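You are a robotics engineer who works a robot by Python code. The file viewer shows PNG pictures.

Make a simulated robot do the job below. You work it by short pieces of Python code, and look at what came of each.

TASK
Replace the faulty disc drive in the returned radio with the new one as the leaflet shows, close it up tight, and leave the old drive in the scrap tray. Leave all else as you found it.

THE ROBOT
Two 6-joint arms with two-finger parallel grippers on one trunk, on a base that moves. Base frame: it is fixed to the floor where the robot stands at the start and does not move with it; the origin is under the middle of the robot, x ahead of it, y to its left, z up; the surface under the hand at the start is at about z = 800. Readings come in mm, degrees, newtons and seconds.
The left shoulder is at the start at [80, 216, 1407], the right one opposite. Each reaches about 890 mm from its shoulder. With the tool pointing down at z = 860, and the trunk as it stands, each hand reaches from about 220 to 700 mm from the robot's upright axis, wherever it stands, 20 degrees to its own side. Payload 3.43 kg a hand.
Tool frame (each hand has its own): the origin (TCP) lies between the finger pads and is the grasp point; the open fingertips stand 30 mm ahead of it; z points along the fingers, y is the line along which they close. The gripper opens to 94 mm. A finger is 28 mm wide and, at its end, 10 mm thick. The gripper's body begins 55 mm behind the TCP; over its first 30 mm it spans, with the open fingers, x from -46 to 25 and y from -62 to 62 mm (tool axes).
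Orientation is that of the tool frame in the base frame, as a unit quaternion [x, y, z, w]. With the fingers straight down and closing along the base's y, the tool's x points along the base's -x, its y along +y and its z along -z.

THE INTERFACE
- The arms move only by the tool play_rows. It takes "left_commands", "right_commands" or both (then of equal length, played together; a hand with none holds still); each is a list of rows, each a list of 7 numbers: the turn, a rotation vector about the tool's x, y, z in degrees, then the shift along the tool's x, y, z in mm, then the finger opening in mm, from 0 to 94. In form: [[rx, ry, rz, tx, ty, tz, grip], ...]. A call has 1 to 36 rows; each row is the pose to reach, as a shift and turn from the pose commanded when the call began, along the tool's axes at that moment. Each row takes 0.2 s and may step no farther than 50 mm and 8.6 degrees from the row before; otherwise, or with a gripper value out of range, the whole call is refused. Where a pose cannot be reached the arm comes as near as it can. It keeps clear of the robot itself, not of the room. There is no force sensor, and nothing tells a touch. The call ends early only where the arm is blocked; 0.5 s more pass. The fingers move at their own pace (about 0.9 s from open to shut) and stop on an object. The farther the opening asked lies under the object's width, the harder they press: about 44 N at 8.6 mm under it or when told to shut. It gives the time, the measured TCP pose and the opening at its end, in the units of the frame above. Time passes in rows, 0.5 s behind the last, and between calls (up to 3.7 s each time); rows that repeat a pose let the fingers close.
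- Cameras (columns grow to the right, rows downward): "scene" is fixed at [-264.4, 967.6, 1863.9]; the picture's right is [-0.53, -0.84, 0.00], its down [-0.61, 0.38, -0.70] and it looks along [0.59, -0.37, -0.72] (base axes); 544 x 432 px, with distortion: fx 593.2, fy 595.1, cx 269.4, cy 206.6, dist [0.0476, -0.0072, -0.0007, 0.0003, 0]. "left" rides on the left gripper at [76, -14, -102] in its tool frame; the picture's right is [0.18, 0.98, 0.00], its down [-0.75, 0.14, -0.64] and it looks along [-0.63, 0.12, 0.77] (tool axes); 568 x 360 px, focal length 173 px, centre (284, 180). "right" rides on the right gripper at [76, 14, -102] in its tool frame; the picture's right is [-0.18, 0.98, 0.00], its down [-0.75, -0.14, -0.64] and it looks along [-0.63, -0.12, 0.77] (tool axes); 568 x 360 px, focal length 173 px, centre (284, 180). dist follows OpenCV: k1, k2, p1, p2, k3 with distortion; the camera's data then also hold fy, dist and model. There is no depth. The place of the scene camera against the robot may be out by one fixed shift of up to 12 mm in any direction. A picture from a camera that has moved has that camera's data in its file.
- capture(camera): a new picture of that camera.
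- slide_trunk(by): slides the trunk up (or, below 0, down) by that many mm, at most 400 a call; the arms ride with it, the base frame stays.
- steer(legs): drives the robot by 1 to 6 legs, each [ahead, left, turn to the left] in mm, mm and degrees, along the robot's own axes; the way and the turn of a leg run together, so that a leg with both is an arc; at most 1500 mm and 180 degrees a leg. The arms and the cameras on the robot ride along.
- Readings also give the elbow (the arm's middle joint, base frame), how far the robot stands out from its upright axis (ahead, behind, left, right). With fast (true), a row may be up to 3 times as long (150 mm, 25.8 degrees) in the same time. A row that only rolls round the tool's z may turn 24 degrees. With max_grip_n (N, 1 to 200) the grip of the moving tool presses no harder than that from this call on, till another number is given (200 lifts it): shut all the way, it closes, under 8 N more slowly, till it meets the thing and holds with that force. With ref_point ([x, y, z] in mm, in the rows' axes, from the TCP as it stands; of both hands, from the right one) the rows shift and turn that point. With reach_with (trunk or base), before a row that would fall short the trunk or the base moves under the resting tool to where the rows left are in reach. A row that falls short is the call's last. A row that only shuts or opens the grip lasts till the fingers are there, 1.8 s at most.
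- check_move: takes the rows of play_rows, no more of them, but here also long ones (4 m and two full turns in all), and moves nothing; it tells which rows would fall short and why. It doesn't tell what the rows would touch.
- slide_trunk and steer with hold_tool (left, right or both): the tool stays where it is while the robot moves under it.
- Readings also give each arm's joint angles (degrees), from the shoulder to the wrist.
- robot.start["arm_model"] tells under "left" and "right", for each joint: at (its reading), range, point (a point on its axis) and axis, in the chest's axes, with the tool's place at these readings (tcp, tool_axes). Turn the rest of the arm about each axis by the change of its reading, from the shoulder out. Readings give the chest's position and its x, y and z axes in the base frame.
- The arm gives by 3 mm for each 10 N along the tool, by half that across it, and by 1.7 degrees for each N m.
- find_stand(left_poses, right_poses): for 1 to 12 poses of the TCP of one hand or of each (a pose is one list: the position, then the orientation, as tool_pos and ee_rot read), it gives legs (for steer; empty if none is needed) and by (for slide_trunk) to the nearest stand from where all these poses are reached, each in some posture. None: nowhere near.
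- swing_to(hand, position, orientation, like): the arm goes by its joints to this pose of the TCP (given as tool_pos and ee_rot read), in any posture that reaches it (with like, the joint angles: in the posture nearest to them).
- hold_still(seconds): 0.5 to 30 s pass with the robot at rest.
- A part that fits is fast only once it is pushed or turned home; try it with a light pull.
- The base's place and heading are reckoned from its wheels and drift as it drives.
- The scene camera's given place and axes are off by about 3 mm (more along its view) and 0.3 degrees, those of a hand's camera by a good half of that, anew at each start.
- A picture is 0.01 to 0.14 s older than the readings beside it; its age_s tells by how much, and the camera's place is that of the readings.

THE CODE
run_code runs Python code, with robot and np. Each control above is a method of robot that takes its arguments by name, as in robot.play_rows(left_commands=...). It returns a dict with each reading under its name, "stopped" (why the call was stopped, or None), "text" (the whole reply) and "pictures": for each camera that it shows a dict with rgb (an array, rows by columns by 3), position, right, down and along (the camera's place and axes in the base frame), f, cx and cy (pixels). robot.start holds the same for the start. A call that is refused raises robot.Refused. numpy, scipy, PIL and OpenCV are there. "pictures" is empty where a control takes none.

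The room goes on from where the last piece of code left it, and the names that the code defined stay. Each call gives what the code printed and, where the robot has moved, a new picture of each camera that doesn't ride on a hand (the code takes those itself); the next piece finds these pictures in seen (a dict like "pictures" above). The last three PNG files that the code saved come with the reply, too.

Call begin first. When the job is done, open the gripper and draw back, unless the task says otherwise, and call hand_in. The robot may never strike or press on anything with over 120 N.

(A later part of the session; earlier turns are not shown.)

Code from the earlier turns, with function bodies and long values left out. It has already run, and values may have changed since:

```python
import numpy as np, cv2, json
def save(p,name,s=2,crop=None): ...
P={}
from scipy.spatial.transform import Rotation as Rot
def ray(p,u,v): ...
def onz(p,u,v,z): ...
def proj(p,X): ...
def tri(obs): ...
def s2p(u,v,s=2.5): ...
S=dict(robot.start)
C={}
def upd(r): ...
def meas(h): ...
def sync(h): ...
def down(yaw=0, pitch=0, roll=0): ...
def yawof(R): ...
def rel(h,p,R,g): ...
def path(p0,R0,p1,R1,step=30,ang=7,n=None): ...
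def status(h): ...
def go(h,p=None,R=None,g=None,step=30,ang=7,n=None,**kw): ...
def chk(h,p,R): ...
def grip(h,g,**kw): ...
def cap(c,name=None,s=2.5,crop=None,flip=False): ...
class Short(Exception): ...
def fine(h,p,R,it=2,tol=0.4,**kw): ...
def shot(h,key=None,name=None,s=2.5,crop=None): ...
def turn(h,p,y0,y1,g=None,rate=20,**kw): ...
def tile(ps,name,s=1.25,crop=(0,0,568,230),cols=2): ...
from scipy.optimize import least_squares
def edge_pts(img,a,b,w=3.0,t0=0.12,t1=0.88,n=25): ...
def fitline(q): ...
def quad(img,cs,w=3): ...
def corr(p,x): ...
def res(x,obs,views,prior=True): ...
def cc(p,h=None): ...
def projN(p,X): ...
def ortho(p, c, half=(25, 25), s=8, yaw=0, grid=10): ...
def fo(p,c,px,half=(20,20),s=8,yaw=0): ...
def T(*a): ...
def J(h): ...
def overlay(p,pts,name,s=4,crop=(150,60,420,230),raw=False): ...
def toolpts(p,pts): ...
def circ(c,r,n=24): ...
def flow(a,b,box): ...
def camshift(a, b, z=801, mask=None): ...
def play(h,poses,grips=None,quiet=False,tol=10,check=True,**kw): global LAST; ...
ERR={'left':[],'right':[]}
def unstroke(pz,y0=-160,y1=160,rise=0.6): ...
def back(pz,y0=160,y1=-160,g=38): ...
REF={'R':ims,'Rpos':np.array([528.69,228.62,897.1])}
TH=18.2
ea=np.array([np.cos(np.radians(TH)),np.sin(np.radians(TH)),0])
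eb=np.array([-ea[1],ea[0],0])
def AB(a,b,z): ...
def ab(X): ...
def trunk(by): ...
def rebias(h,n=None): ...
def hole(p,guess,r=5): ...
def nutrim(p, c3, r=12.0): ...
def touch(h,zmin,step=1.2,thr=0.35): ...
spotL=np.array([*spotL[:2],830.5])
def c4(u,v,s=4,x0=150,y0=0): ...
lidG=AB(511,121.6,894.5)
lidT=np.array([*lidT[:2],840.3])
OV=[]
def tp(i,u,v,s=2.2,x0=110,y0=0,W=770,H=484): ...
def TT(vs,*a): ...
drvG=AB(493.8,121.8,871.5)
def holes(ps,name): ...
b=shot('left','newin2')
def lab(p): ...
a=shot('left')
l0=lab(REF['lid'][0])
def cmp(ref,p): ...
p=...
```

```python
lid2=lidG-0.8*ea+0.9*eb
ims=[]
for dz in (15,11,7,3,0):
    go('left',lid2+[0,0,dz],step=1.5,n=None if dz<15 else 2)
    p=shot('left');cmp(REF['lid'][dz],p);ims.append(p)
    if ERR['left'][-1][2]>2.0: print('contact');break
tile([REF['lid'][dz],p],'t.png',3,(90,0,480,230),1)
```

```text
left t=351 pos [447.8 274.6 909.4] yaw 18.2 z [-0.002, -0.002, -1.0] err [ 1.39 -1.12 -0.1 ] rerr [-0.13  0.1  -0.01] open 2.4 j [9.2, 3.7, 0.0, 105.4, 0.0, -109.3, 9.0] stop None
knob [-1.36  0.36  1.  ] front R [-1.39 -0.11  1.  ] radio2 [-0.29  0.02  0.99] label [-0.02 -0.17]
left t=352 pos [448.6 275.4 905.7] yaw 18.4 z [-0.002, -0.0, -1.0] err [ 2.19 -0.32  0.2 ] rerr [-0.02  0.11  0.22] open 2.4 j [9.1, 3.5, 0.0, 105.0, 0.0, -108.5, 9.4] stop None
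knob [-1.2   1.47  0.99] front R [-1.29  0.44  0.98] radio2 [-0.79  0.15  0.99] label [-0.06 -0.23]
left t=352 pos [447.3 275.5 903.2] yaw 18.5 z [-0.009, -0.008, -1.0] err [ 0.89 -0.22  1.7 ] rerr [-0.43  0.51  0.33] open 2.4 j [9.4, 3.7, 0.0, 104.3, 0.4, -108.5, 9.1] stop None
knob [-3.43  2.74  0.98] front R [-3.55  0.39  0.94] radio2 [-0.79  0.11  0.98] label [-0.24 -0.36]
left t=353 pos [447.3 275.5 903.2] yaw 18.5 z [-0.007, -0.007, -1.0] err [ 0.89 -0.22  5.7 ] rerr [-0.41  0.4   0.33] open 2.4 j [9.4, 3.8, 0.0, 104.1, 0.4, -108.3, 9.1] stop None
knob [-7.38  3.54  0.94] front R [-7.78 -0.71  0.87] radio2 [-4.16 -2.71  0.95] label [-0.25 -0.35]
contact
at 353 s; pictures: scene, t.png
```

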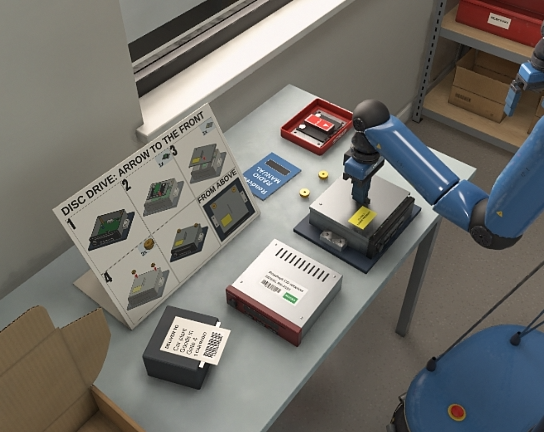

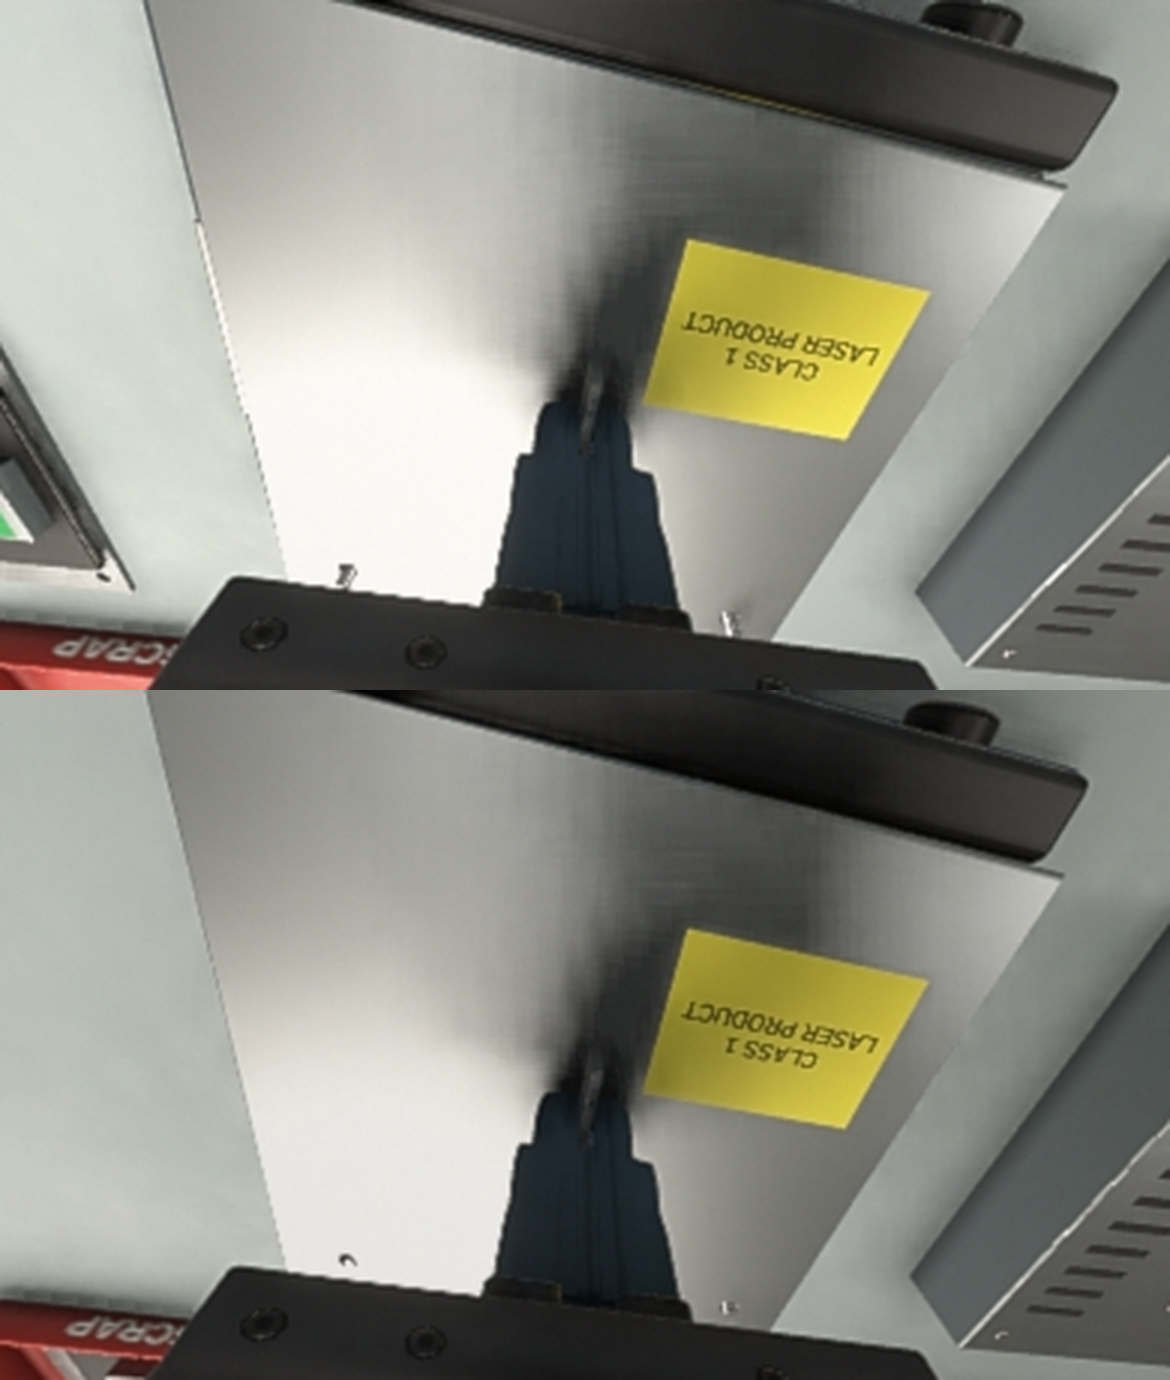

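```python
go('left',lid2+[0,0,12],step=3)
PATCH=[((385,2,435,28),835),((415,28,455,56),864),((478,62,540,108),845),((480,110,560,160),850),((420,175,470,215),850),((385,175,420,215),815),((75,200,150,228),815)]
def relpose(ref,p,patches,verbose=False):
    q=cc(ref);X=[];U=[]
    for box,z in patches:
        f=flow(ref,p,box)
        if f is None or f[2]<0.95:
            if verbose: print('skip',box,f)
            continue
        c=np.array([(box[0]+box[2]-1)/2,(box[1]+box[3]-1)/2]);X.append(onz(q,*c,z));U.append(c+f[:2])
    tp0=ref['tool'][0]
    def moved(x):
        R=Rot.from_rotvec(np.radians(x[3]*ea+x[4]*eb+[0,0,x[5]]));t=AB(*x[:3]);w=dict(q)
        w['position']=tp0+R.apply(q['position']-tp0)+t
        for k in('right','down','along'): w[k]=R.apply(q[k])
        return w
    def r(x):
        w=moved(x);return np.concatenate([(proj(w,a)-u)/0.2 for a,u in zip(X,U)]+[x[3:]/0.25])
    f=least_squares(r,np.zeros(6))
    if verbose: print(len(X),'res',np.round(f.fun*0.2,2))
    return f.x,moved(f.x)
def lidoff(ref,p):
    x,w=relpose(ref,p,PATCH,True)
    l=lab(ref);l2=lab(p);X0=np.array([onz(cc(ref),*u,ref['tool'][0][2]-33.2) for u in l]);zz=X0[0,2]+x[2]
    X1=np.array([onz(w,*u,zz) for u in l2])
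    print('hand',x,'label shift',ab((X1-X0).mean(0)))
    d=x[:3]+np.cross(np.radians(x[3:]),[0,0,-33]);print('lid centre',d,'front b',d[1]-80*np.radians(x[5]),'rear b',d[1]+80*np.radians(x[5]))
    return x
p=shot('left')
lidoff(REF['lid'][7],p);lidoff(REF['lid'][11],p)
for k in (3,7,11,15): lidoff(REF['lid'][0 if k==3 else {7:3,11:7,15:11}[k]],REF['lid'][k])
```

```text
left t=354 pos [448.5 274.5 905.3] yaw 18.2 z [-0.004, -0.001, -1.0] err [ 2.09 -1.22 -1.2 ] rerr [-0.04  0.23 -0.01] open 2.4 j [9.1, 3.6, 0.0, 104.9, -0.1, -108.7, 9.1] stop None
skip (75, 200, 150, 228) [ 2.51 -1.31  0.83]
6 res [ 0.45 -0.51 -0.31  0.63  0.04 -0.4  -0.23 -0.1  -0.11  0.03  0.21  0.45
 -0.19  0.42 -0.07]
hand [ 0.23 -0.08  5.52 -0.23  0.52 -0.08] label shift [-0.14 -0.29  5.52]
lid centre [-0.07 -0.21  5.52] front b -0.09772616383645365 rear b -0.3294138911823838
skip (75, 200, 150, 228) [0.36 0.23 0.83]
6 res [ 0.04 -0.05 -0.01  0.07  0.02 -0.07 -0.03  0.01 -0.1   0.02  0.07  0.04
 -0.07  0.12 -0.13]
hand [-0.04  0.41  1.2  -0.09  0.15 -0.16] label shift [-0.15  0.31  1.2 ]
lid centre [-0.13  0.36  1.2 ] front b 0.5894220431480599 rear b 0.13530792646634954
7 res [ 0.18 -0.18 -0.09  0.24 -0.08 -0.22 -0.05  0.01  0.08  0.1  -0.02  0.09
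 -0.01 -0.02 -0.01  0.12 -0.1 ]
hand [ 0.2   0.38  1.88 -0.01  0.15 -0.13] label shift [0.31 0.56 1.88]
lid centre [0.12 0.37 1.88] front b 0.5473612992548247 rear b 0.19111993530271584
7 res [ 0.39 -0.5  -0.25  0.58 -0.37 -0.08  0.2  -0.24  0.11 -0.05  0.07  0.34
 -0.08 -0.06 -0.03  0.11  0.09]
hand [ 0.45 -0.21  5.12 -0.03  0.14  0.11] label shift [ 0.31 -0.24  5.12]
lid centre [ 0.37 -0.23  5.12] front b -0.38183172665882836 rear b -0.07654681141276667
7 res [ 0.29 -0.41 -0.23  0.69  0.08 -0.44 -0.2  -0.18  0.01 -0.05  0.19  0.49
 -0.1  -0.12 -0.08  0.3   0.04]
hand [ 0.17 -0.57  4.2  -0.11  0.37  0.05] label shift [-0.07 -0.62  4.2 ]
lid centre [-0.05 -0.63  4.2 ] front b -0.699701818105918 rear b -0.5684245002097588
7 res [ 0.12 -0.27 -0.05  0.34 -0.02 -0.16 -0.08 -0.13 -0.12 -0.1   0.19  0.44
 -0.01 -0.05 -0.06  0.04 -0.08]
hand [-0.03 -0.24  4.69 -0.07  0.05 -0.1 ] label shift [ 0.03 -0.22  4.69]
lid centre [-0.06 -0.28  4.69] front b -0.14739864454210744 rear b -0.4216977124862816
at 354 s; pictures: scene
```

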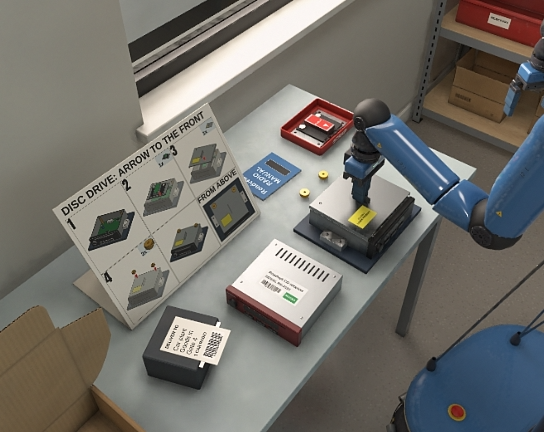

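```python
tile([REF['lid'][0],REF['lid'][7],REF['lid'][11],p],'t.png',7,(360,20,460,80),2)
```

```text
at 354 s; pictures: t.png
```

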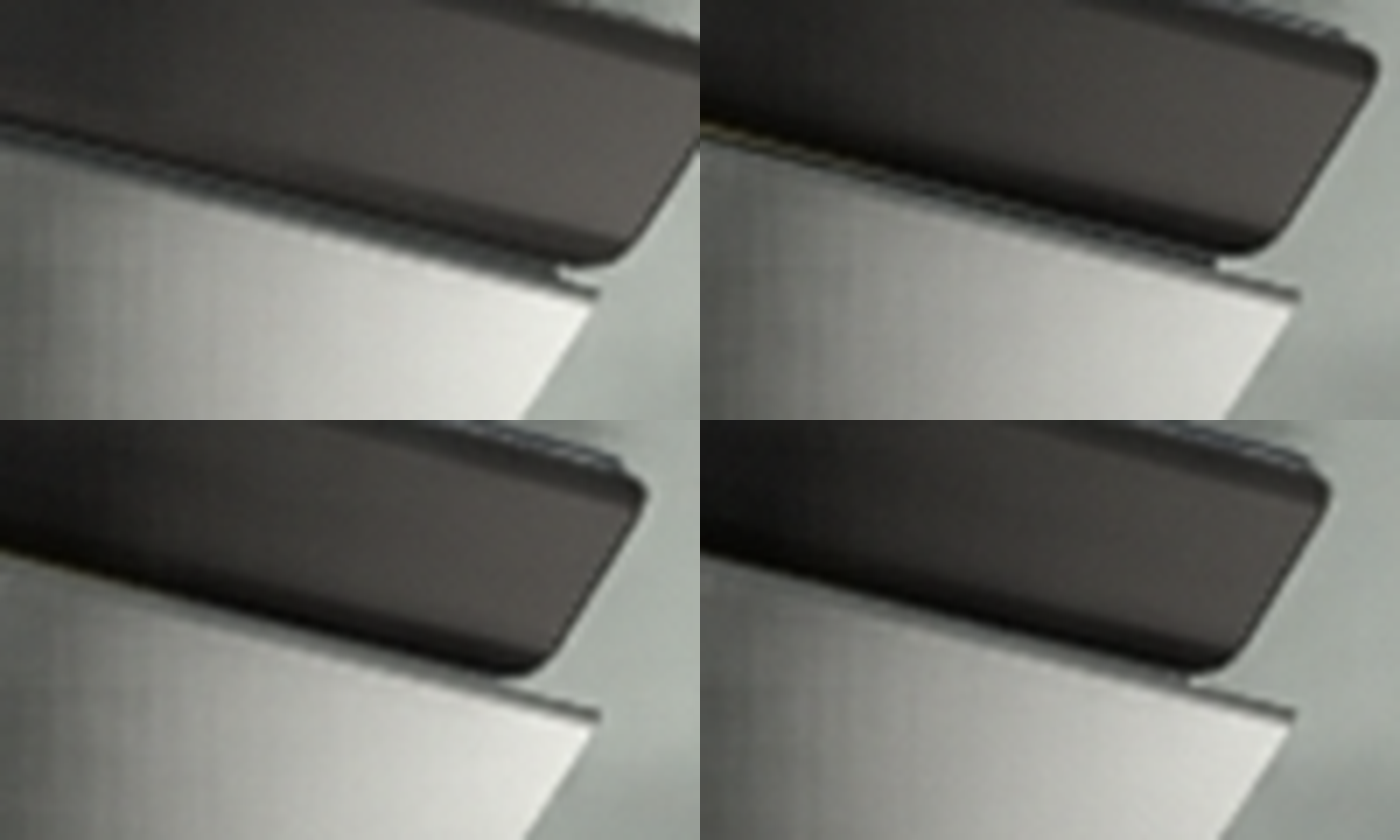

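```python
lid2=lid2+1.3*ea-0.3*eb
go('left',lid2+[0,0,12],n=2)
ims=[shot('left')]
for dz in (9,7,5,3,1,-1):
    go('left',lid2+[0,0,dz],step=1.5)
    ims.append(shot('left'))
    if ERR['left'][-1][2]>1.6: print('contact');break
tile([REF['lid'][0],ims[0],ims[min(2,len(ims)-1)],ims[-1]],'t.png',7,(360,20,460,80),2)
cmp(REF['lid'][0],ims[-1])
```

```text
left t=355 pos [448.4 274.3 906.2] yaw 18.3 z [-0.004, -0.001, -1.0] err [ 0.66 -1.55 -0.3 ] rerr [-0.04  0.23  0.1 ] open 2.4 j [9.1, 3.8, 0.0, 104.7, -0.1, -108.7, 9.2] stop None
left t=356 pos [447.7 275.1 903.4] yaw 18.2 z [-0.004, -0.001, -1.0] err [-0.04 -0.75 -0.1 ] rerr [-0.04  0.23 -0.01] open 2.4 j [9.2, 3.7, 0.0, 104.4, 0.0, -108.3, 9.1] stop None
left t=356 pos [448.9 275.1 901.7] yaw 18.3 z [-0.004, 0.001, -1.0] err [ 1.16 -0.75  0.2 ] rerr [0.08 0.24 0.1 ] open 2.4 j [9.1, 3.6, 0.0, 104.1, -0.2, -107.8, 9.2] stop None
left t=357 pos [448.8 274.9 901.3] yaw 18.4 z [-0.003, 0.006, -1.0] err [ 1.06 -0.95  1.8 ] rerr [0.32 0.17 0.22] open 2.4 j [9.0, 3.6, 0.0, 103.9, -0.4, -107.5, 9.3] stop None
contact
knob [-6.46 -0.43  0.96] front R [-7.35 -2.89  0.95] radio2 [-11.64   2.42   0.82] label [0.25 0.05]
at 357 s; pictures: scene, t.png
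```

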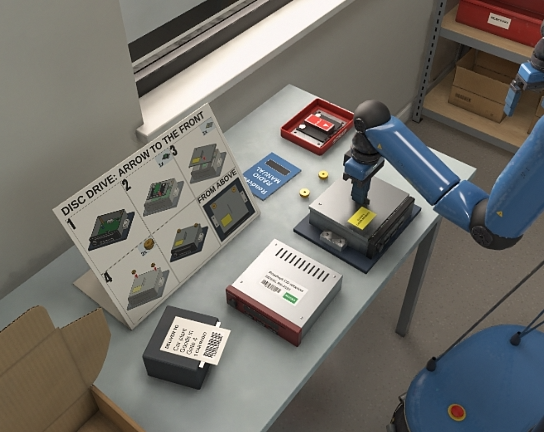

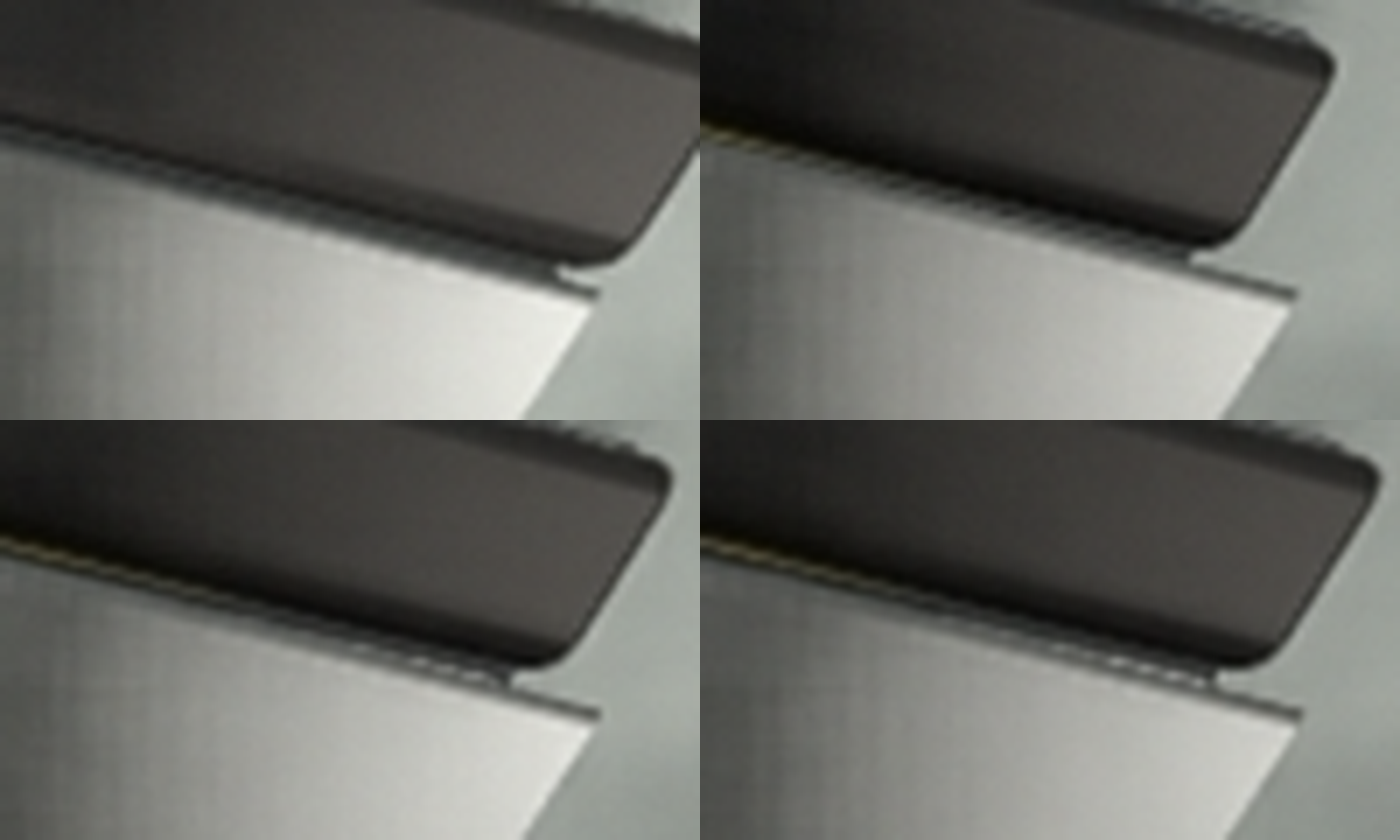

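```python
go('left',lid2+[0,0,8.5],n=2,quiet=True)
lid2=lid2+0.65*eb-0.2*ea
go('left',lid2+[0,0,8.5],n=2)
ims=[shot('left')]
for dz in (6.5,5,3,1,-1):
    go('left',lid2+[0,0,dz],step=1.5)
    ims.append(shot('left'))
    if ERR['left'][-1][2]>1.6: print('contact');break
cmp(REF['lid'][0],ims[-1])
tile([REF['lid'][0],ims[-1]],'t.png',3,(90,0,480,230),1)
```

```text
left t=358 pos [447.8 275.4 902.1] yaw 18.3 z [-0.004, -0.001, -1.0] err [ 0.45 -1.   -0.9 ] rerr [-0.04  0.23  0.1 ] open 2.4 j [9.2, 3.7, 0.0, 104.2, 0.0, -108.1, 9.1] stop None
left t=359 pos [448.  275.9 899.5] yaw 18.3 z [-0.002, -0.0, -1.0] err [ 0.65 -0.5  -1.5 ] rerr [-0.02  0.11  0.1 ] open 2.4 j [9.3, 3.5, 0.0, 104.0, 0.1, -107.7, 9.0] stop None
left t=360 pos [448.8 275.1 899.5] yaw 18.3 z [-0.004, 0.001, -1.0] err [ 1.45 -1.3   0.  ] rerr [0.08 0.24 0.1 ] open 2.4 j [9.3, 3.5, 0.0, 103.7, 0.0, -107.5, 9.0] stop None
left t=360 pos [447.6 276.8 898.7] yaw 18.3 z [-0.004, 0.001, -1.0] err [0.25 0.4  1.2 ] rerr [0.08 0.24 0.1 ] open 2.4 j [9.3, 3.5, 0.0, 103.5, -0.1, -107.2, 9.1] stop None
left t=361 pos [448.  276.2 895.2] yaw 18.3 z [-0.004, -0.001, -1.0] err [ 0.65 -0.2  -0.3 ] rerr [-0.04  0.23  0.1 ] open 2.4 j [9.3, 3.4, 0.0, 103.0, 0.0, -106.7, 9.0] stop None
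left t=362 pos [448.5 275.9 894.9] yaw 18.3 z [-0.002, -0.0, -1.0] err [ 1.15 -0.5   1.4 ] rerr [-0.02  0.11  0.1 ] open 2.4 j [9.3, 3.4, 0.0, 103.0, 0.0, -106.5, 9.0] stop None
knob [-0.94 -1.62  0.99] front R [-0.69 -2.08  0.98] radio2 [ 0.53 -0.66  0.98] label [ 0.02 -0.09]
at 362 s; pictures: scene, t.png
```

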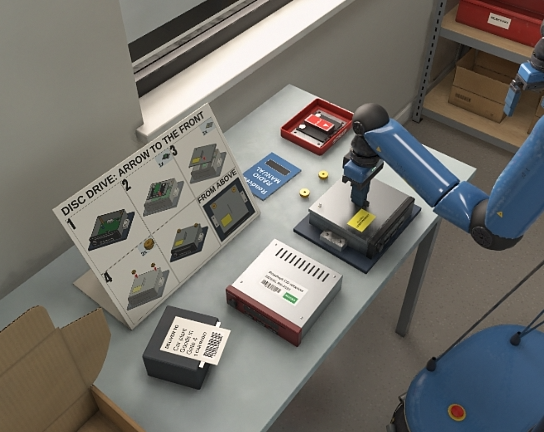

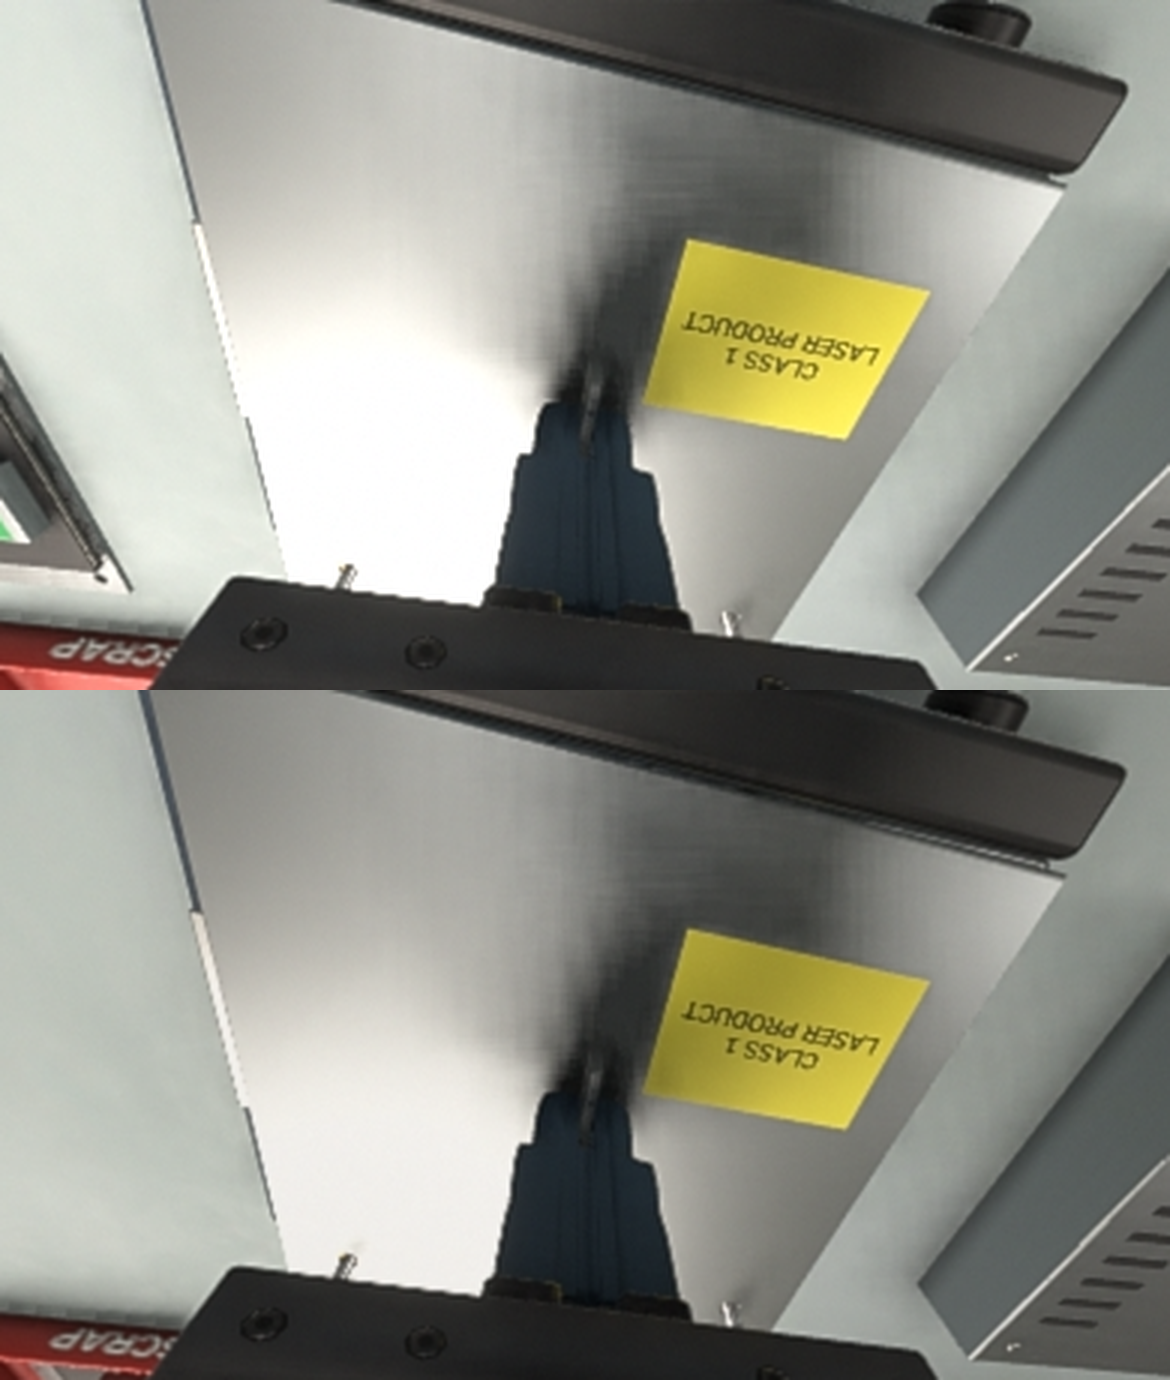

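```python
go('left',lid2+[0,0,0.5],n=1,quiet=True)
lid2=lid2-0.6*ea
go('left',lid2+[0,0,0.5],n=2,quiet=True)
go('left',lid2+[0,0,-2.5],n=2)
cmp(REF['lid'][0],shot('left'))
go('left',lid2,n=2,quiet=True)
grip('left',38)
go('left',lid2+[0,0,25],step=8,quiet=True)
go('left',AB(505,122,935),quiet=True)
turn('left',C['left'][0],TH,TH+90,quiet=True)
a=shot('left','h3')
turn('left',C['left'][0],TH+90,TH-90,quiet=True)
b=shot('left','h4')
tile([P['h2'],a,b],'t.png',2.6,(150,0,420,230),2)
```

```text
left t=364 pos [447.7 274.9 894.1] yaw 18.5 z [-0.004, -0.001, -1.0] err [ 0.92 -1.31  2.1 ] rerr [-0.04  0.23  0.33] open 2.4 j [9.2, 3.3, 0.0, 103.0, 0.0, -106.5, 9.2] stop None
knob [-1.15  1.14  0.99] front R [-0.87  0.15  0.96] radio2 [-0.32  0.29  0.99] label [ 0.01 -0.14]
left t=366 pos [447.3 275.1 893.9] yaw 18.5 z [-0.004, -0.001, -1.0] err [ 0.52 -1.11 -0.6 ] rerr [-0.04  0.23  0.33] open 38.4 j [9.3, 3.2, 0.0, 103.2, 0.0, -106.5, 9.2] stop None
at 372 s; pictures: scene, t.png
```

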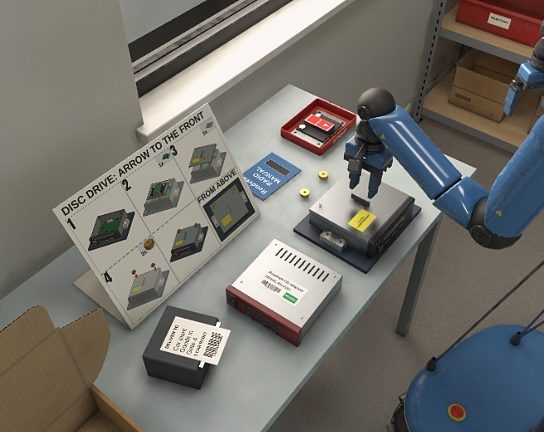

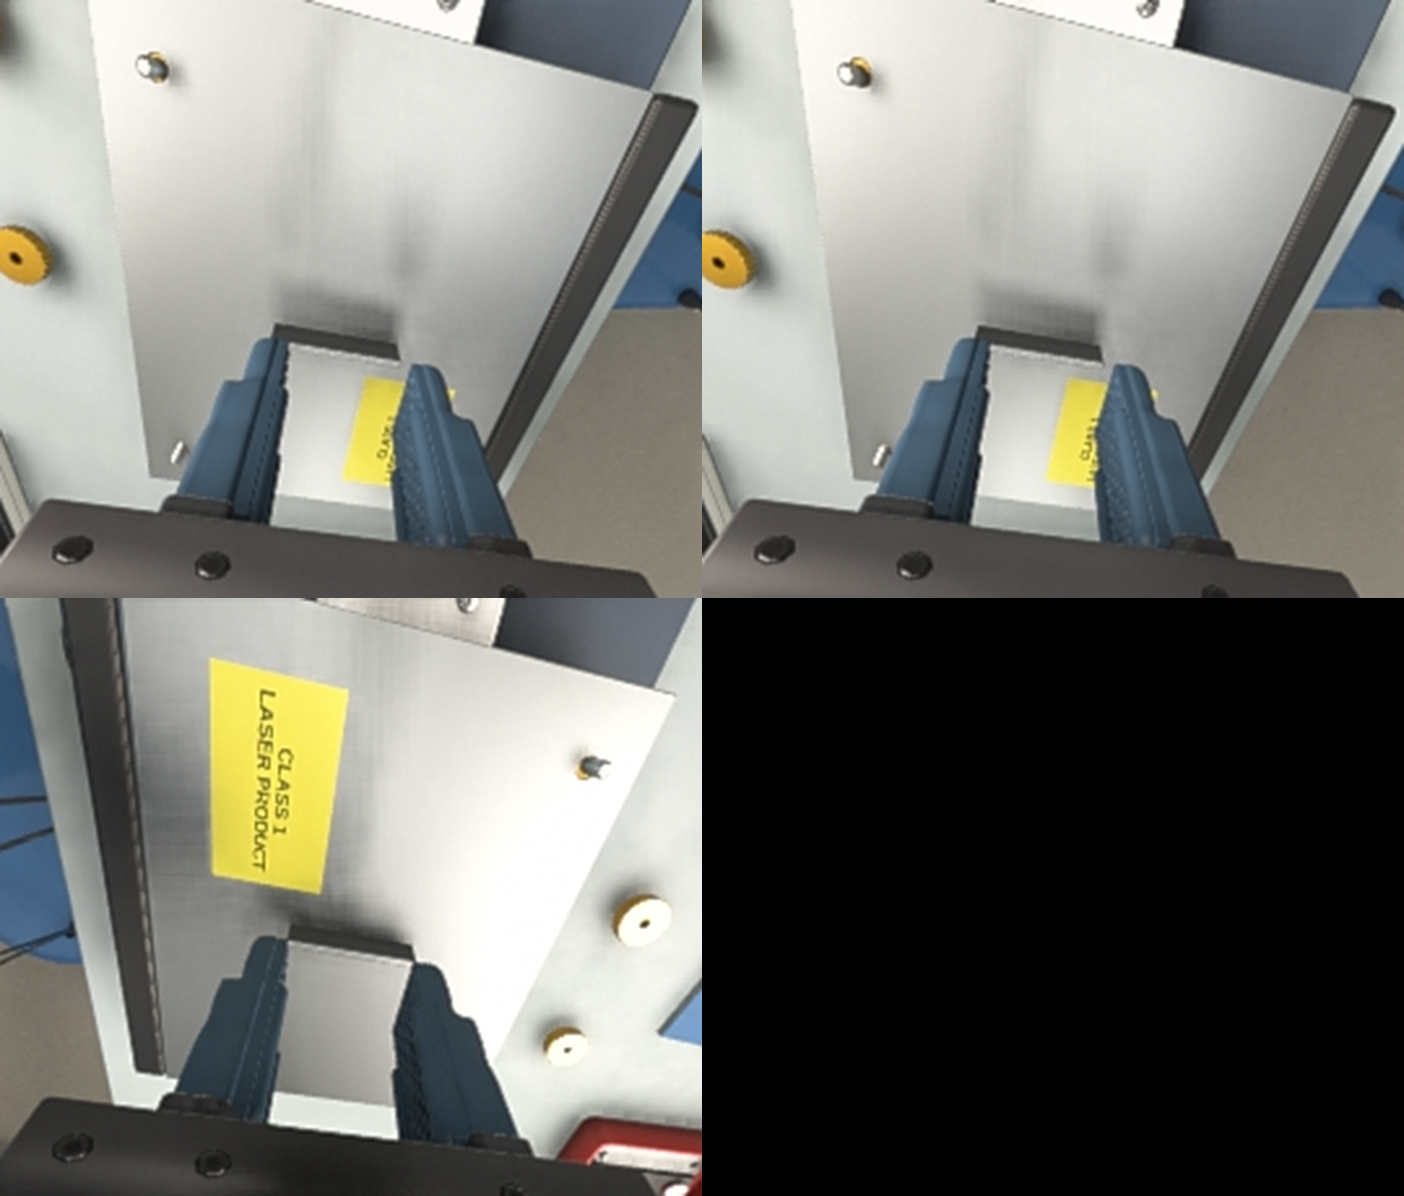

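```python
print(np.mean(ERR['left'][-30:],0))
turn('left',C['left'][0],TH-90,TH,quiet=True)
go('left',[*spotL[:2],935],quiet=True)
tgt=spotL+[-1.3,0.7,0.5]
go('left',tgt+[0,0,20],step=20,quiet=True)
go('left',tgt,step=5)
a=shot('left')
print(hole(a,(282,157)),hole(P['spotL'],(282,157)),hole(REF['L18'],(282,157)),hole(P['spotR'],(282,157)))
tile([P['spotL'],a],'t.png',3.5,(190,90,390,220),2)
```

```text
[ 0.82 -0.69  0.05 -0.02  0.19  0.14]
left t=378 pos [584.7 333.2 830.8] yaw 18.1 z [-0.002, -0.0, -1.0] err [ 1.18 -1.89 -0.2 ] rerr [-0.02  0.11 -0.14] open 38.4 j [13.1, 28.5, 0.0, 55.7, -0.1, -84.4, 4.9] stop None
[282.06 156.87] [281.65 156.4 ] [282.09 156.77] [282.07 157.03]
at 378 s; pictures: scene, t.png
```

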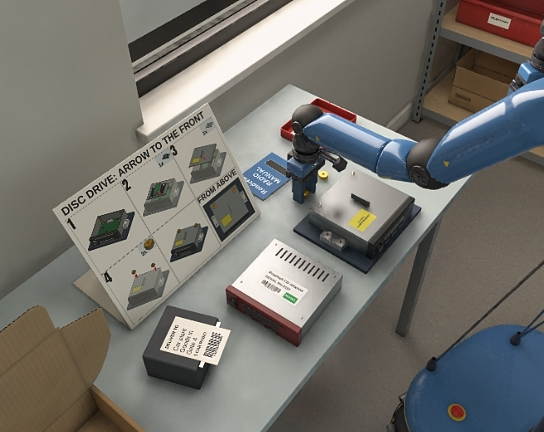

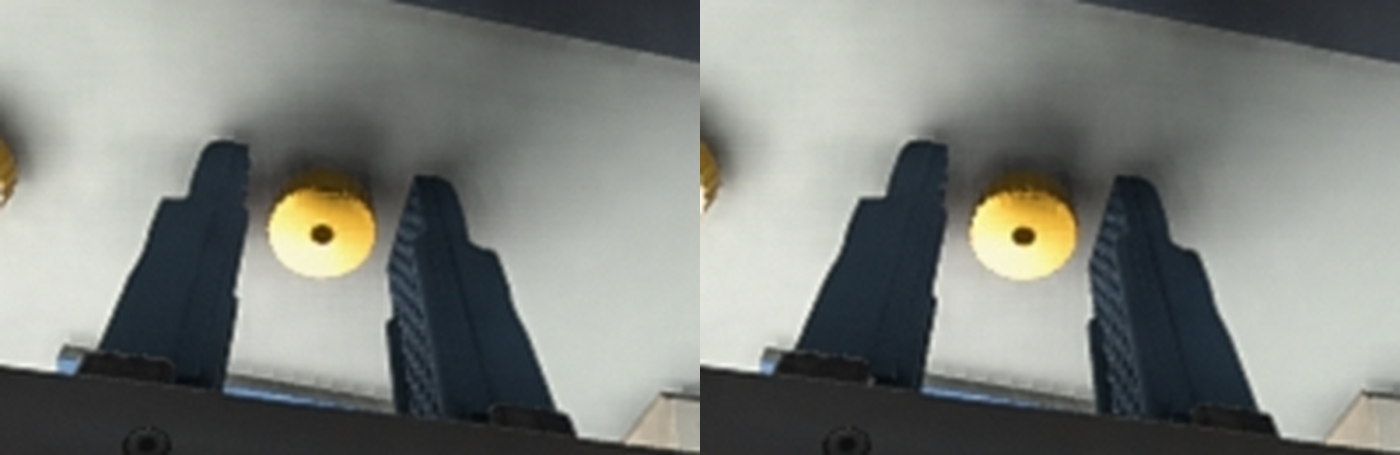

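```python
tgt=tgt+[0,0,-0.8]-0.3*ea
go('left',tgt,n=2)
print(hole(shot('left'),(282,157)))
grip('left',0,max_grip_n=40)
go('left',tgt+[0,0,15],step=4,quiet=True)
a=shot('left');print('held',hole(a,(282,157)))
go('left',[*tgt[:2],935],step=20,quiet=True)
pLs=REF['Lpos']+[-1.2,0.7,0]
go('left',[*pLs[:2],935],quiet=True)
turn('left',C['left'][0],TH,175,rate=16,quiet=True)
go('left',[*pLs[:2],920],step=5)
a=shot('left');r=REF['L'][4]
print('stud',flow(r,a,(276,127,289,139)),'nut',flow(r,a,(272,141,294,168)),'case corner',flow(r,a,(245,95,280,118)),'plate corner',flow(r,a,(218,90,245,115)))
tile([r,a],'t.png',7,(232,95,332,180),2)
```

```text
left t=379 pos [584.5 333.3 830.5] yaw 17.9 z [0.0, 0.0, -1.0] err [ 1.27 -1.69  0.3 ] rerr [ 0.    0.   -0.25] open 38.3 j [13.2, 28.5, 0.0, 55.7, 0.0, -84.2, 4.8] stop None
[282.  157.2]
left t=380 pos [581.9 335.9 829.9] yaw 18.4 z [0.0, 0.0, -1.0] err [-1.33  0.91 -0.3 ] rerr [0.   0.   0.22] open 22.7 j [13.3, 28.4, 0.0, 55.8, 0.1, -84.3, 5.2] stop None
held [281.74 157.73]
left t=387 pos [482.  360.8 919.5] yaw 175.0 z [-0.002, 0.002, -1.0] err [-0.8 -1.8 -0.5] rerr [ 0.12  0.11 -0.04] open 22.7 j [19.9, 12.6, 0.0, 95.7, 0.0, -108.4, 155.1] stop None
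stud [-0.06  0.49  0.99] nut [0.13 0.96 0.99] case corner [0.15 0.3  1.  ] plate corner [0.02 0.37 1.  ]
at 387 s; pictures: scene, t.png
```

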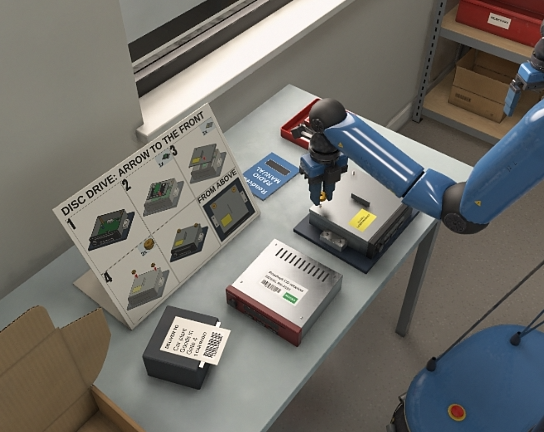

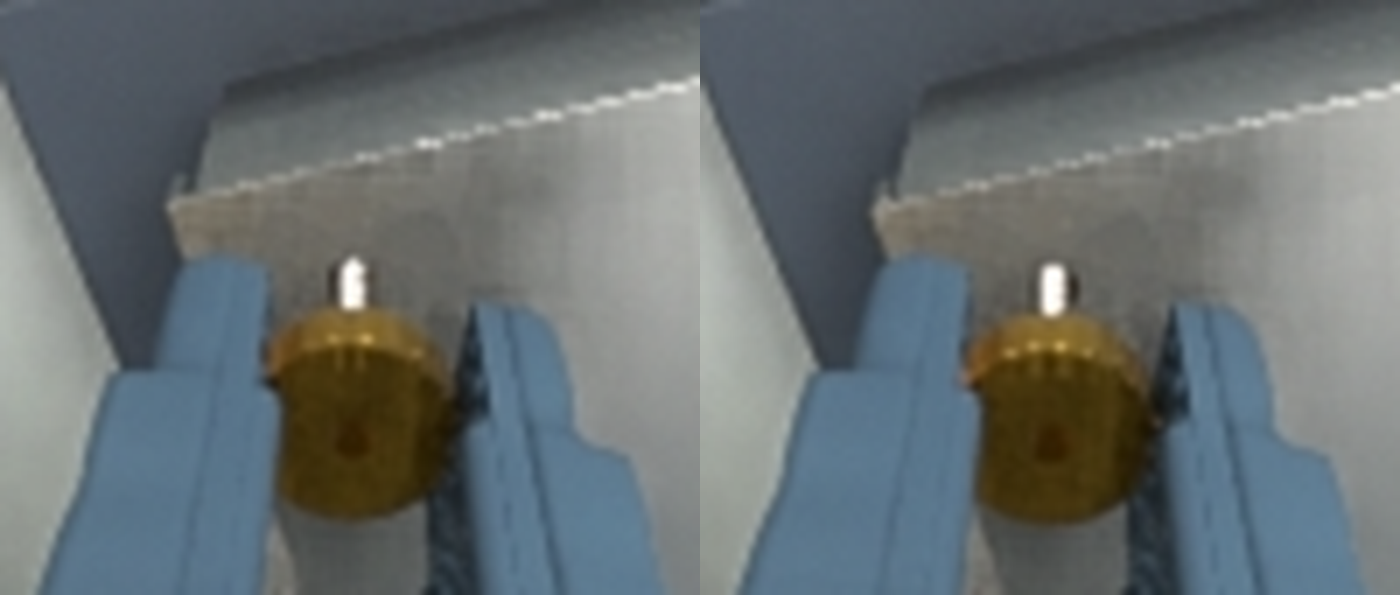

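```python
for z,k in ((914,3),(908,2)):
    go('left',[*pLs[:2],z],step=3)
    a=shot('left');r=REF['L'][k]
    print('case corner',flow(r,a,(245,95,280,118)),'plate corner',flow(r,a,(218,90,245,115)))
print(touch('left',895,1.5))
a=shot('left');r=REF['L'][0]
print('nut',flow(r,a,(272,141,294,168)),'case corner',flow(r,a,(245,95,280,118)),'plate corner',flow(r,a,(218,90,245,115)))
tile([r,a],'t.png',7,(232,95,332,180),2)
```

```text
left t=388 pos [481.8 362.2 913.1] yaw 175.0 z [0.0, -0.0, -1.0] err [-1.  -0.4 -0.9] rerr [-0.   -0.   -0.04] open 22.7 j [20.0, 12.4, 0.0, 95.0, 0.0, -107.4, 155.0] stop None
case corner [ 0.48 -0.6   1.  ] plate corner [ 0.66 -0.72  1.  ]
left t=389 pos [483.2 363.1 907.1] yaw 175.0 z [-0.002, 0.0, -1.0] err [ 0.4  0.5 -0.9] rerr [ 0.    0.11 -0.04] open 22.7 j [20.0, 12.3, 0.0, 94.0, 0.0, -106.4, 155.0] stop None
case corner [ 0.34 -1.26  0.99] plate corner [ 0.21 -1.11  1.  ]
cmd 906.5 [483.1 361.3 906.8] 93.8
cmd 905.0 [481.7 360.9 904.7] 93.8
cmd 903.5 [483.4 361.2 902.9] 93.3
cmd 902.0 [483.3 361.8 901.2] 93.0
cmd 900.5 [483.5 360.9 899. ] 93.0
cmd 899.0 [484.7 361.5 897.7] 92.6
cmd 897.5 [484.7 361.5 897.7] 92.6
True
nut [0.1  0.81 0.98] case corner [0.01 1.25 0.99] plate corner [-0.51  1.07  1.  ]
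at 392 s; pictures: scene, t.png
```

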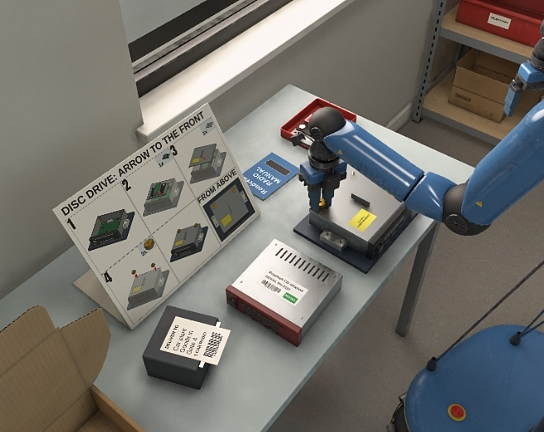

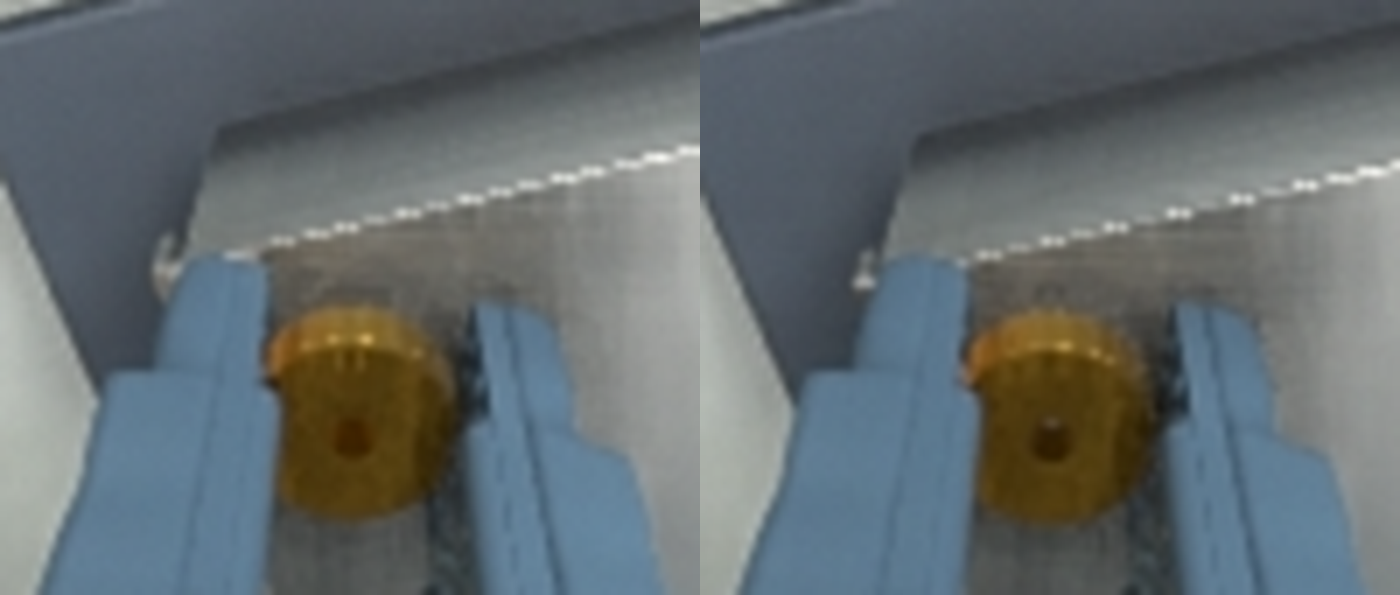

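```python
xyL=np.array([483.0,362.5])
go('left',[*xyL,896.5],n=2,quiet=True)
turn('left',[*xyL,895.9],175,-145,rate=12)
z0=meas('left')[0][2];a=shot('left')
go('left',[*xyL,900],step=1.5)
b=shot('left');print('pull',meas('left')[0][2]-z0,flow(a,b,(272,140,294,168)),flow(a,b,(300,100,380,130)))
tile([P['Ltight'],b],'t.png',3.5,(190,90,390,220),2)
```

```text
left t=399 pos [483.5 362.1 896.9] yaw -144.8 z [0.0, 0.0, -1.0] err [ 0.5 -0.4  1. ] rerr [0.   0.   0.17] open 22.7 j [19.9, 12.1, 0.0, 92.3, 0.0, -104.5, -164.8] stop None
left t=400 pos [483.5 362.1 896.9] yaw -144.8 z [-0.001, -0.003, -1.0] err [ 0.5 -0.4 -3.1] rerr [-0.14  0.07  0.17] open 22.7 j [19.9, 12.0, 0.0, 92.6, 0.0, -104.7, -164.8] stop None
pull 0.0 [ 0.22 -0.02  0.99] [-1.03 -0.79  1.  ]
at 400 s; pictures: scene, t.png
```

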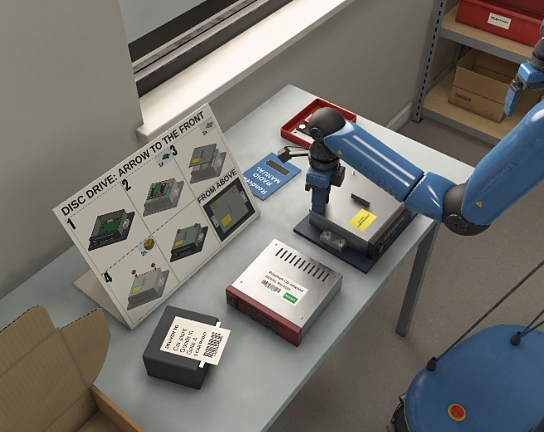

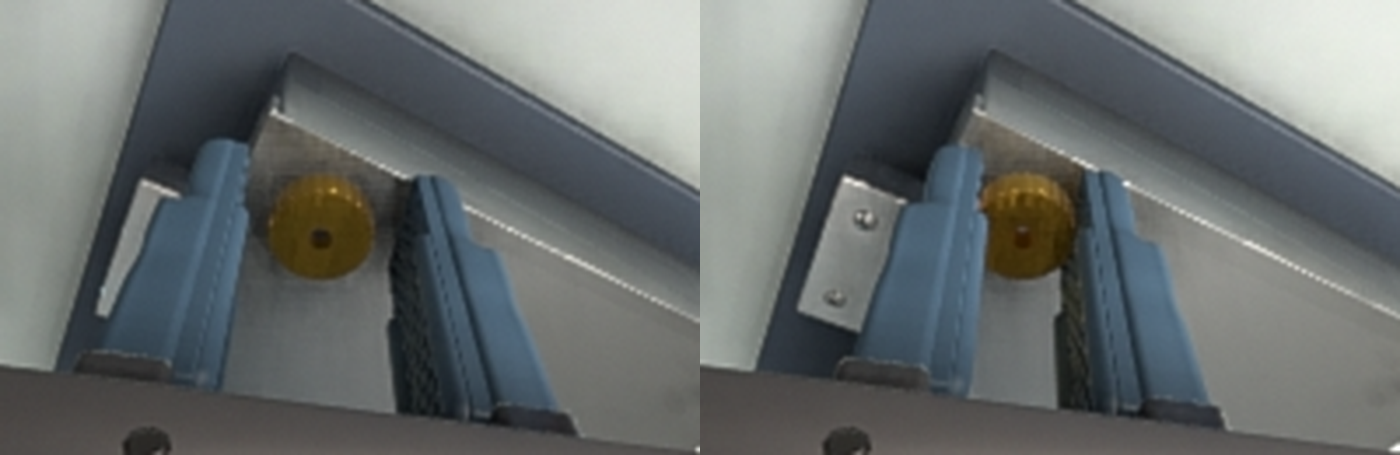

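```python
def instroke(xy,z,y0,y1,seg,F=40,stop=0.7,drop=0.55,rate=12):
    # hand is gripping or open at y1; goes back to y0, grips, turns clockwise in segments
    h='left'
    go(h,[*xy,z],n=2,quiet=True);grip(h,38,quiet=True)
    yc=yawof(C[h][1]); 
    if yc>y0+1: yc-=360
    turn(h,[*xy,z],yc,y0,rate=22,quiet=True)
    p=shot(h);hc=hole(p,(282,157))
    grip(h,0,max_grip_n=F,quiet=True)
    log=[];y=y0
    while y>y1+1e-6:
        yn=max(y1,y-seg);turn(h,[*xy,z-drop*(y0-yn)/(y0-y1)],y,yn,rate=rate,quiet=True,check=False);y=yn
        e=ERR[h][-1];log.append((y,round(e[5],2),round(e[2],1)))
        if e[5]>stop: break
    print('hole',hc,'open',S['left_opening'],[(float(a),float(b),float(c)) for a,b,c in log])
    return e[5]>stop,y
go('left',[*xyL,897],n=2,quiet=True)
for k,seg in ((2,80),(3,80),(4,40),(5,20)):
    t,y=instroke(xyL,896.6-0.3*(k-2),175,-145,seg)
    if t: print('tight at stroke',k,y);break
b=shot('left');tile([P['Ltight'],b],'t.png',3.5,(190,90,390,220),2)
```

```text
hole [281.65 158.82] open 22.3 [(95.0, 0.11, -1.5), (15.0, -0.18, 0.5), (-65.0, -0.09, -0.8), (-145.0, -0.2, -0.9)]
hole [281.88 157.95] open 22.8 [(95.0, -0.06, -0.3), (15.0, 0.06, -0.5), (-65.0, -0.09, -0.6), (-145.0, -0.09, -0.7)]
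hole [281.67 158.08] open 22.5 [(135.0, -0.18, -0.4), (95.0, 0.11, -0.5), (55.0, 0.28, -0.5), (15.0, 0.06, -0.5), (-25.0, -0.07, -0.6), (-65.0, -0.09, -0.6), (-105.0, 0.05, -0.5), (-145.0, 0.28, -0.6)]
hole [281.83 158.03] open 22.3 [(155.0, -0.18, -1.2), (135.0, -0.13, -1.1), (115.0, 0.16, -1.1), (95.0, -0.06, -1.2), (75.0, -0.11, -1.1), (55.0, 0.03, -1.2), (35.0, -0.09, -1.2), (15.0, -0.05, -1.1), (-5.0, 0.19, -1.1), (-25.0, 0.18, -1.2), (-45.0, 0.08, -1.1), (-65.0, 0.42, -1.1), (-85.0, 0.43, -1.1), (-105.0, 0.3, -1.0), (-125.0, 0.69, -1.0), (-145.0, 0.53, -0.9)]
at 461 s; pictures: scene, t.png
```

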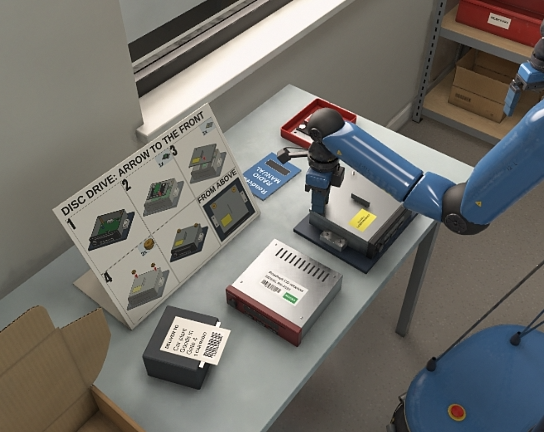

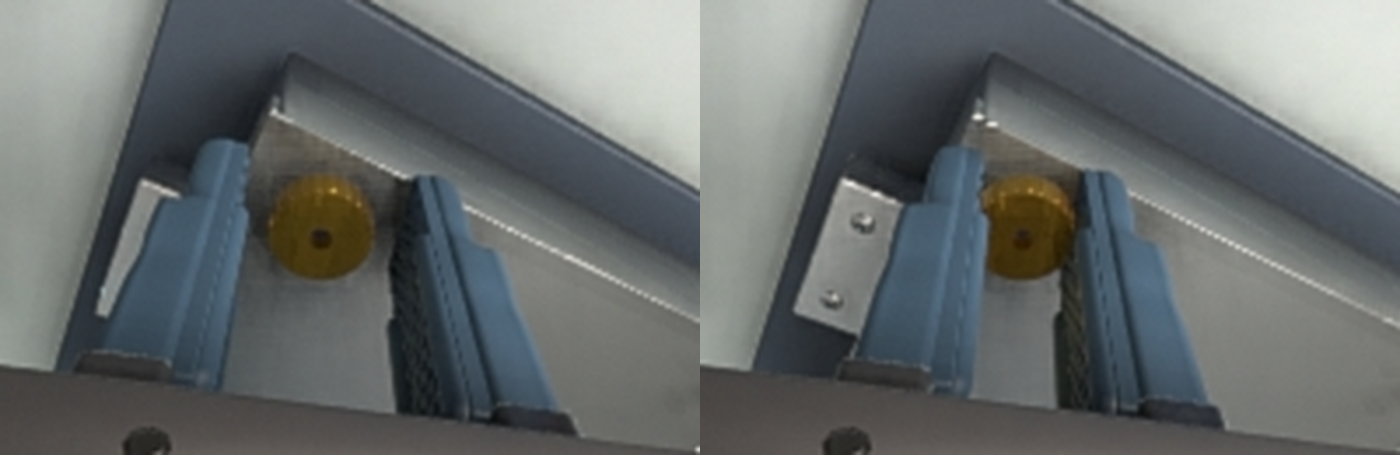

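```python
def tighten(xy,z,y0,n,seg=15,stop=1.6):
    h='left'
    a=shot(h);grip(h,38,quiet=True);b=shot(h)
    print('after release lag',ERR[h][-1][5])
    yc=yawof(C[h][1])
    if yc>y0+1: yc-=360
    go(h,[*xy,z],n=2,quiet=True)
    turn(h,[*xy,z],yc,y0,rate=22,quiet=True)
    grip(h,0,max_grip_n=200,quiet=True)
    y=y0;ims=[shot(h)];print(y,'lag %.2f'%ERR[h][-1][5],S['left_opening'])
    for i in range(n):
        turn(h,[*xy,z],y,y-seg,rate=7.5,quiet=True,check=False);y-=seg
        e=ERR[h][-1];j=J(h);print(y,'lag %.2f'%e[5],'j %.1f'%(j[0]+j[6]-y),e[:3],S['left_opening']);ims.append(shot(h))
        if e[5]>stop: break
    return ims
ims=tighten(xyL,895.3,60,9)
tile(ims,'t.png',6,(257,132,307,182),5)
```

```text
after release lag 0.05689118707142583
60 lag 0.26 22.5
45 lag 0.65 j 0.7 [ 0.5 -1.  -0.1] 22.7
30 lag 0.38 j 0.4 [-0.1 -1.3 -0.1] 22.3
15 lag 0.74 j 0.9 [ 0.6 -1.2 -0.2] 22.3
0 lag 0.92 j 0.9 [ 0.6 -1.3 -0.2] 22.4
-15 lag 0.18 j 0.2 [ 0.3 -1.2 -0.1] 22.7
-30 lag 0.34 j 0.3 [ 0.5 -1.2  0. ] 22.3
-45 lag 0.59 j 0.6 [ 0.2 -0.8  0.1] 22.6
-60 lag 0.41 j 0.4 [ 0.7 -1.4  0.3] 22.2
-75 lag 0.69 j 0.8 [-0.5 -0.5  0.4] 22.7
at 474 s; pictures: scene, t.png
```

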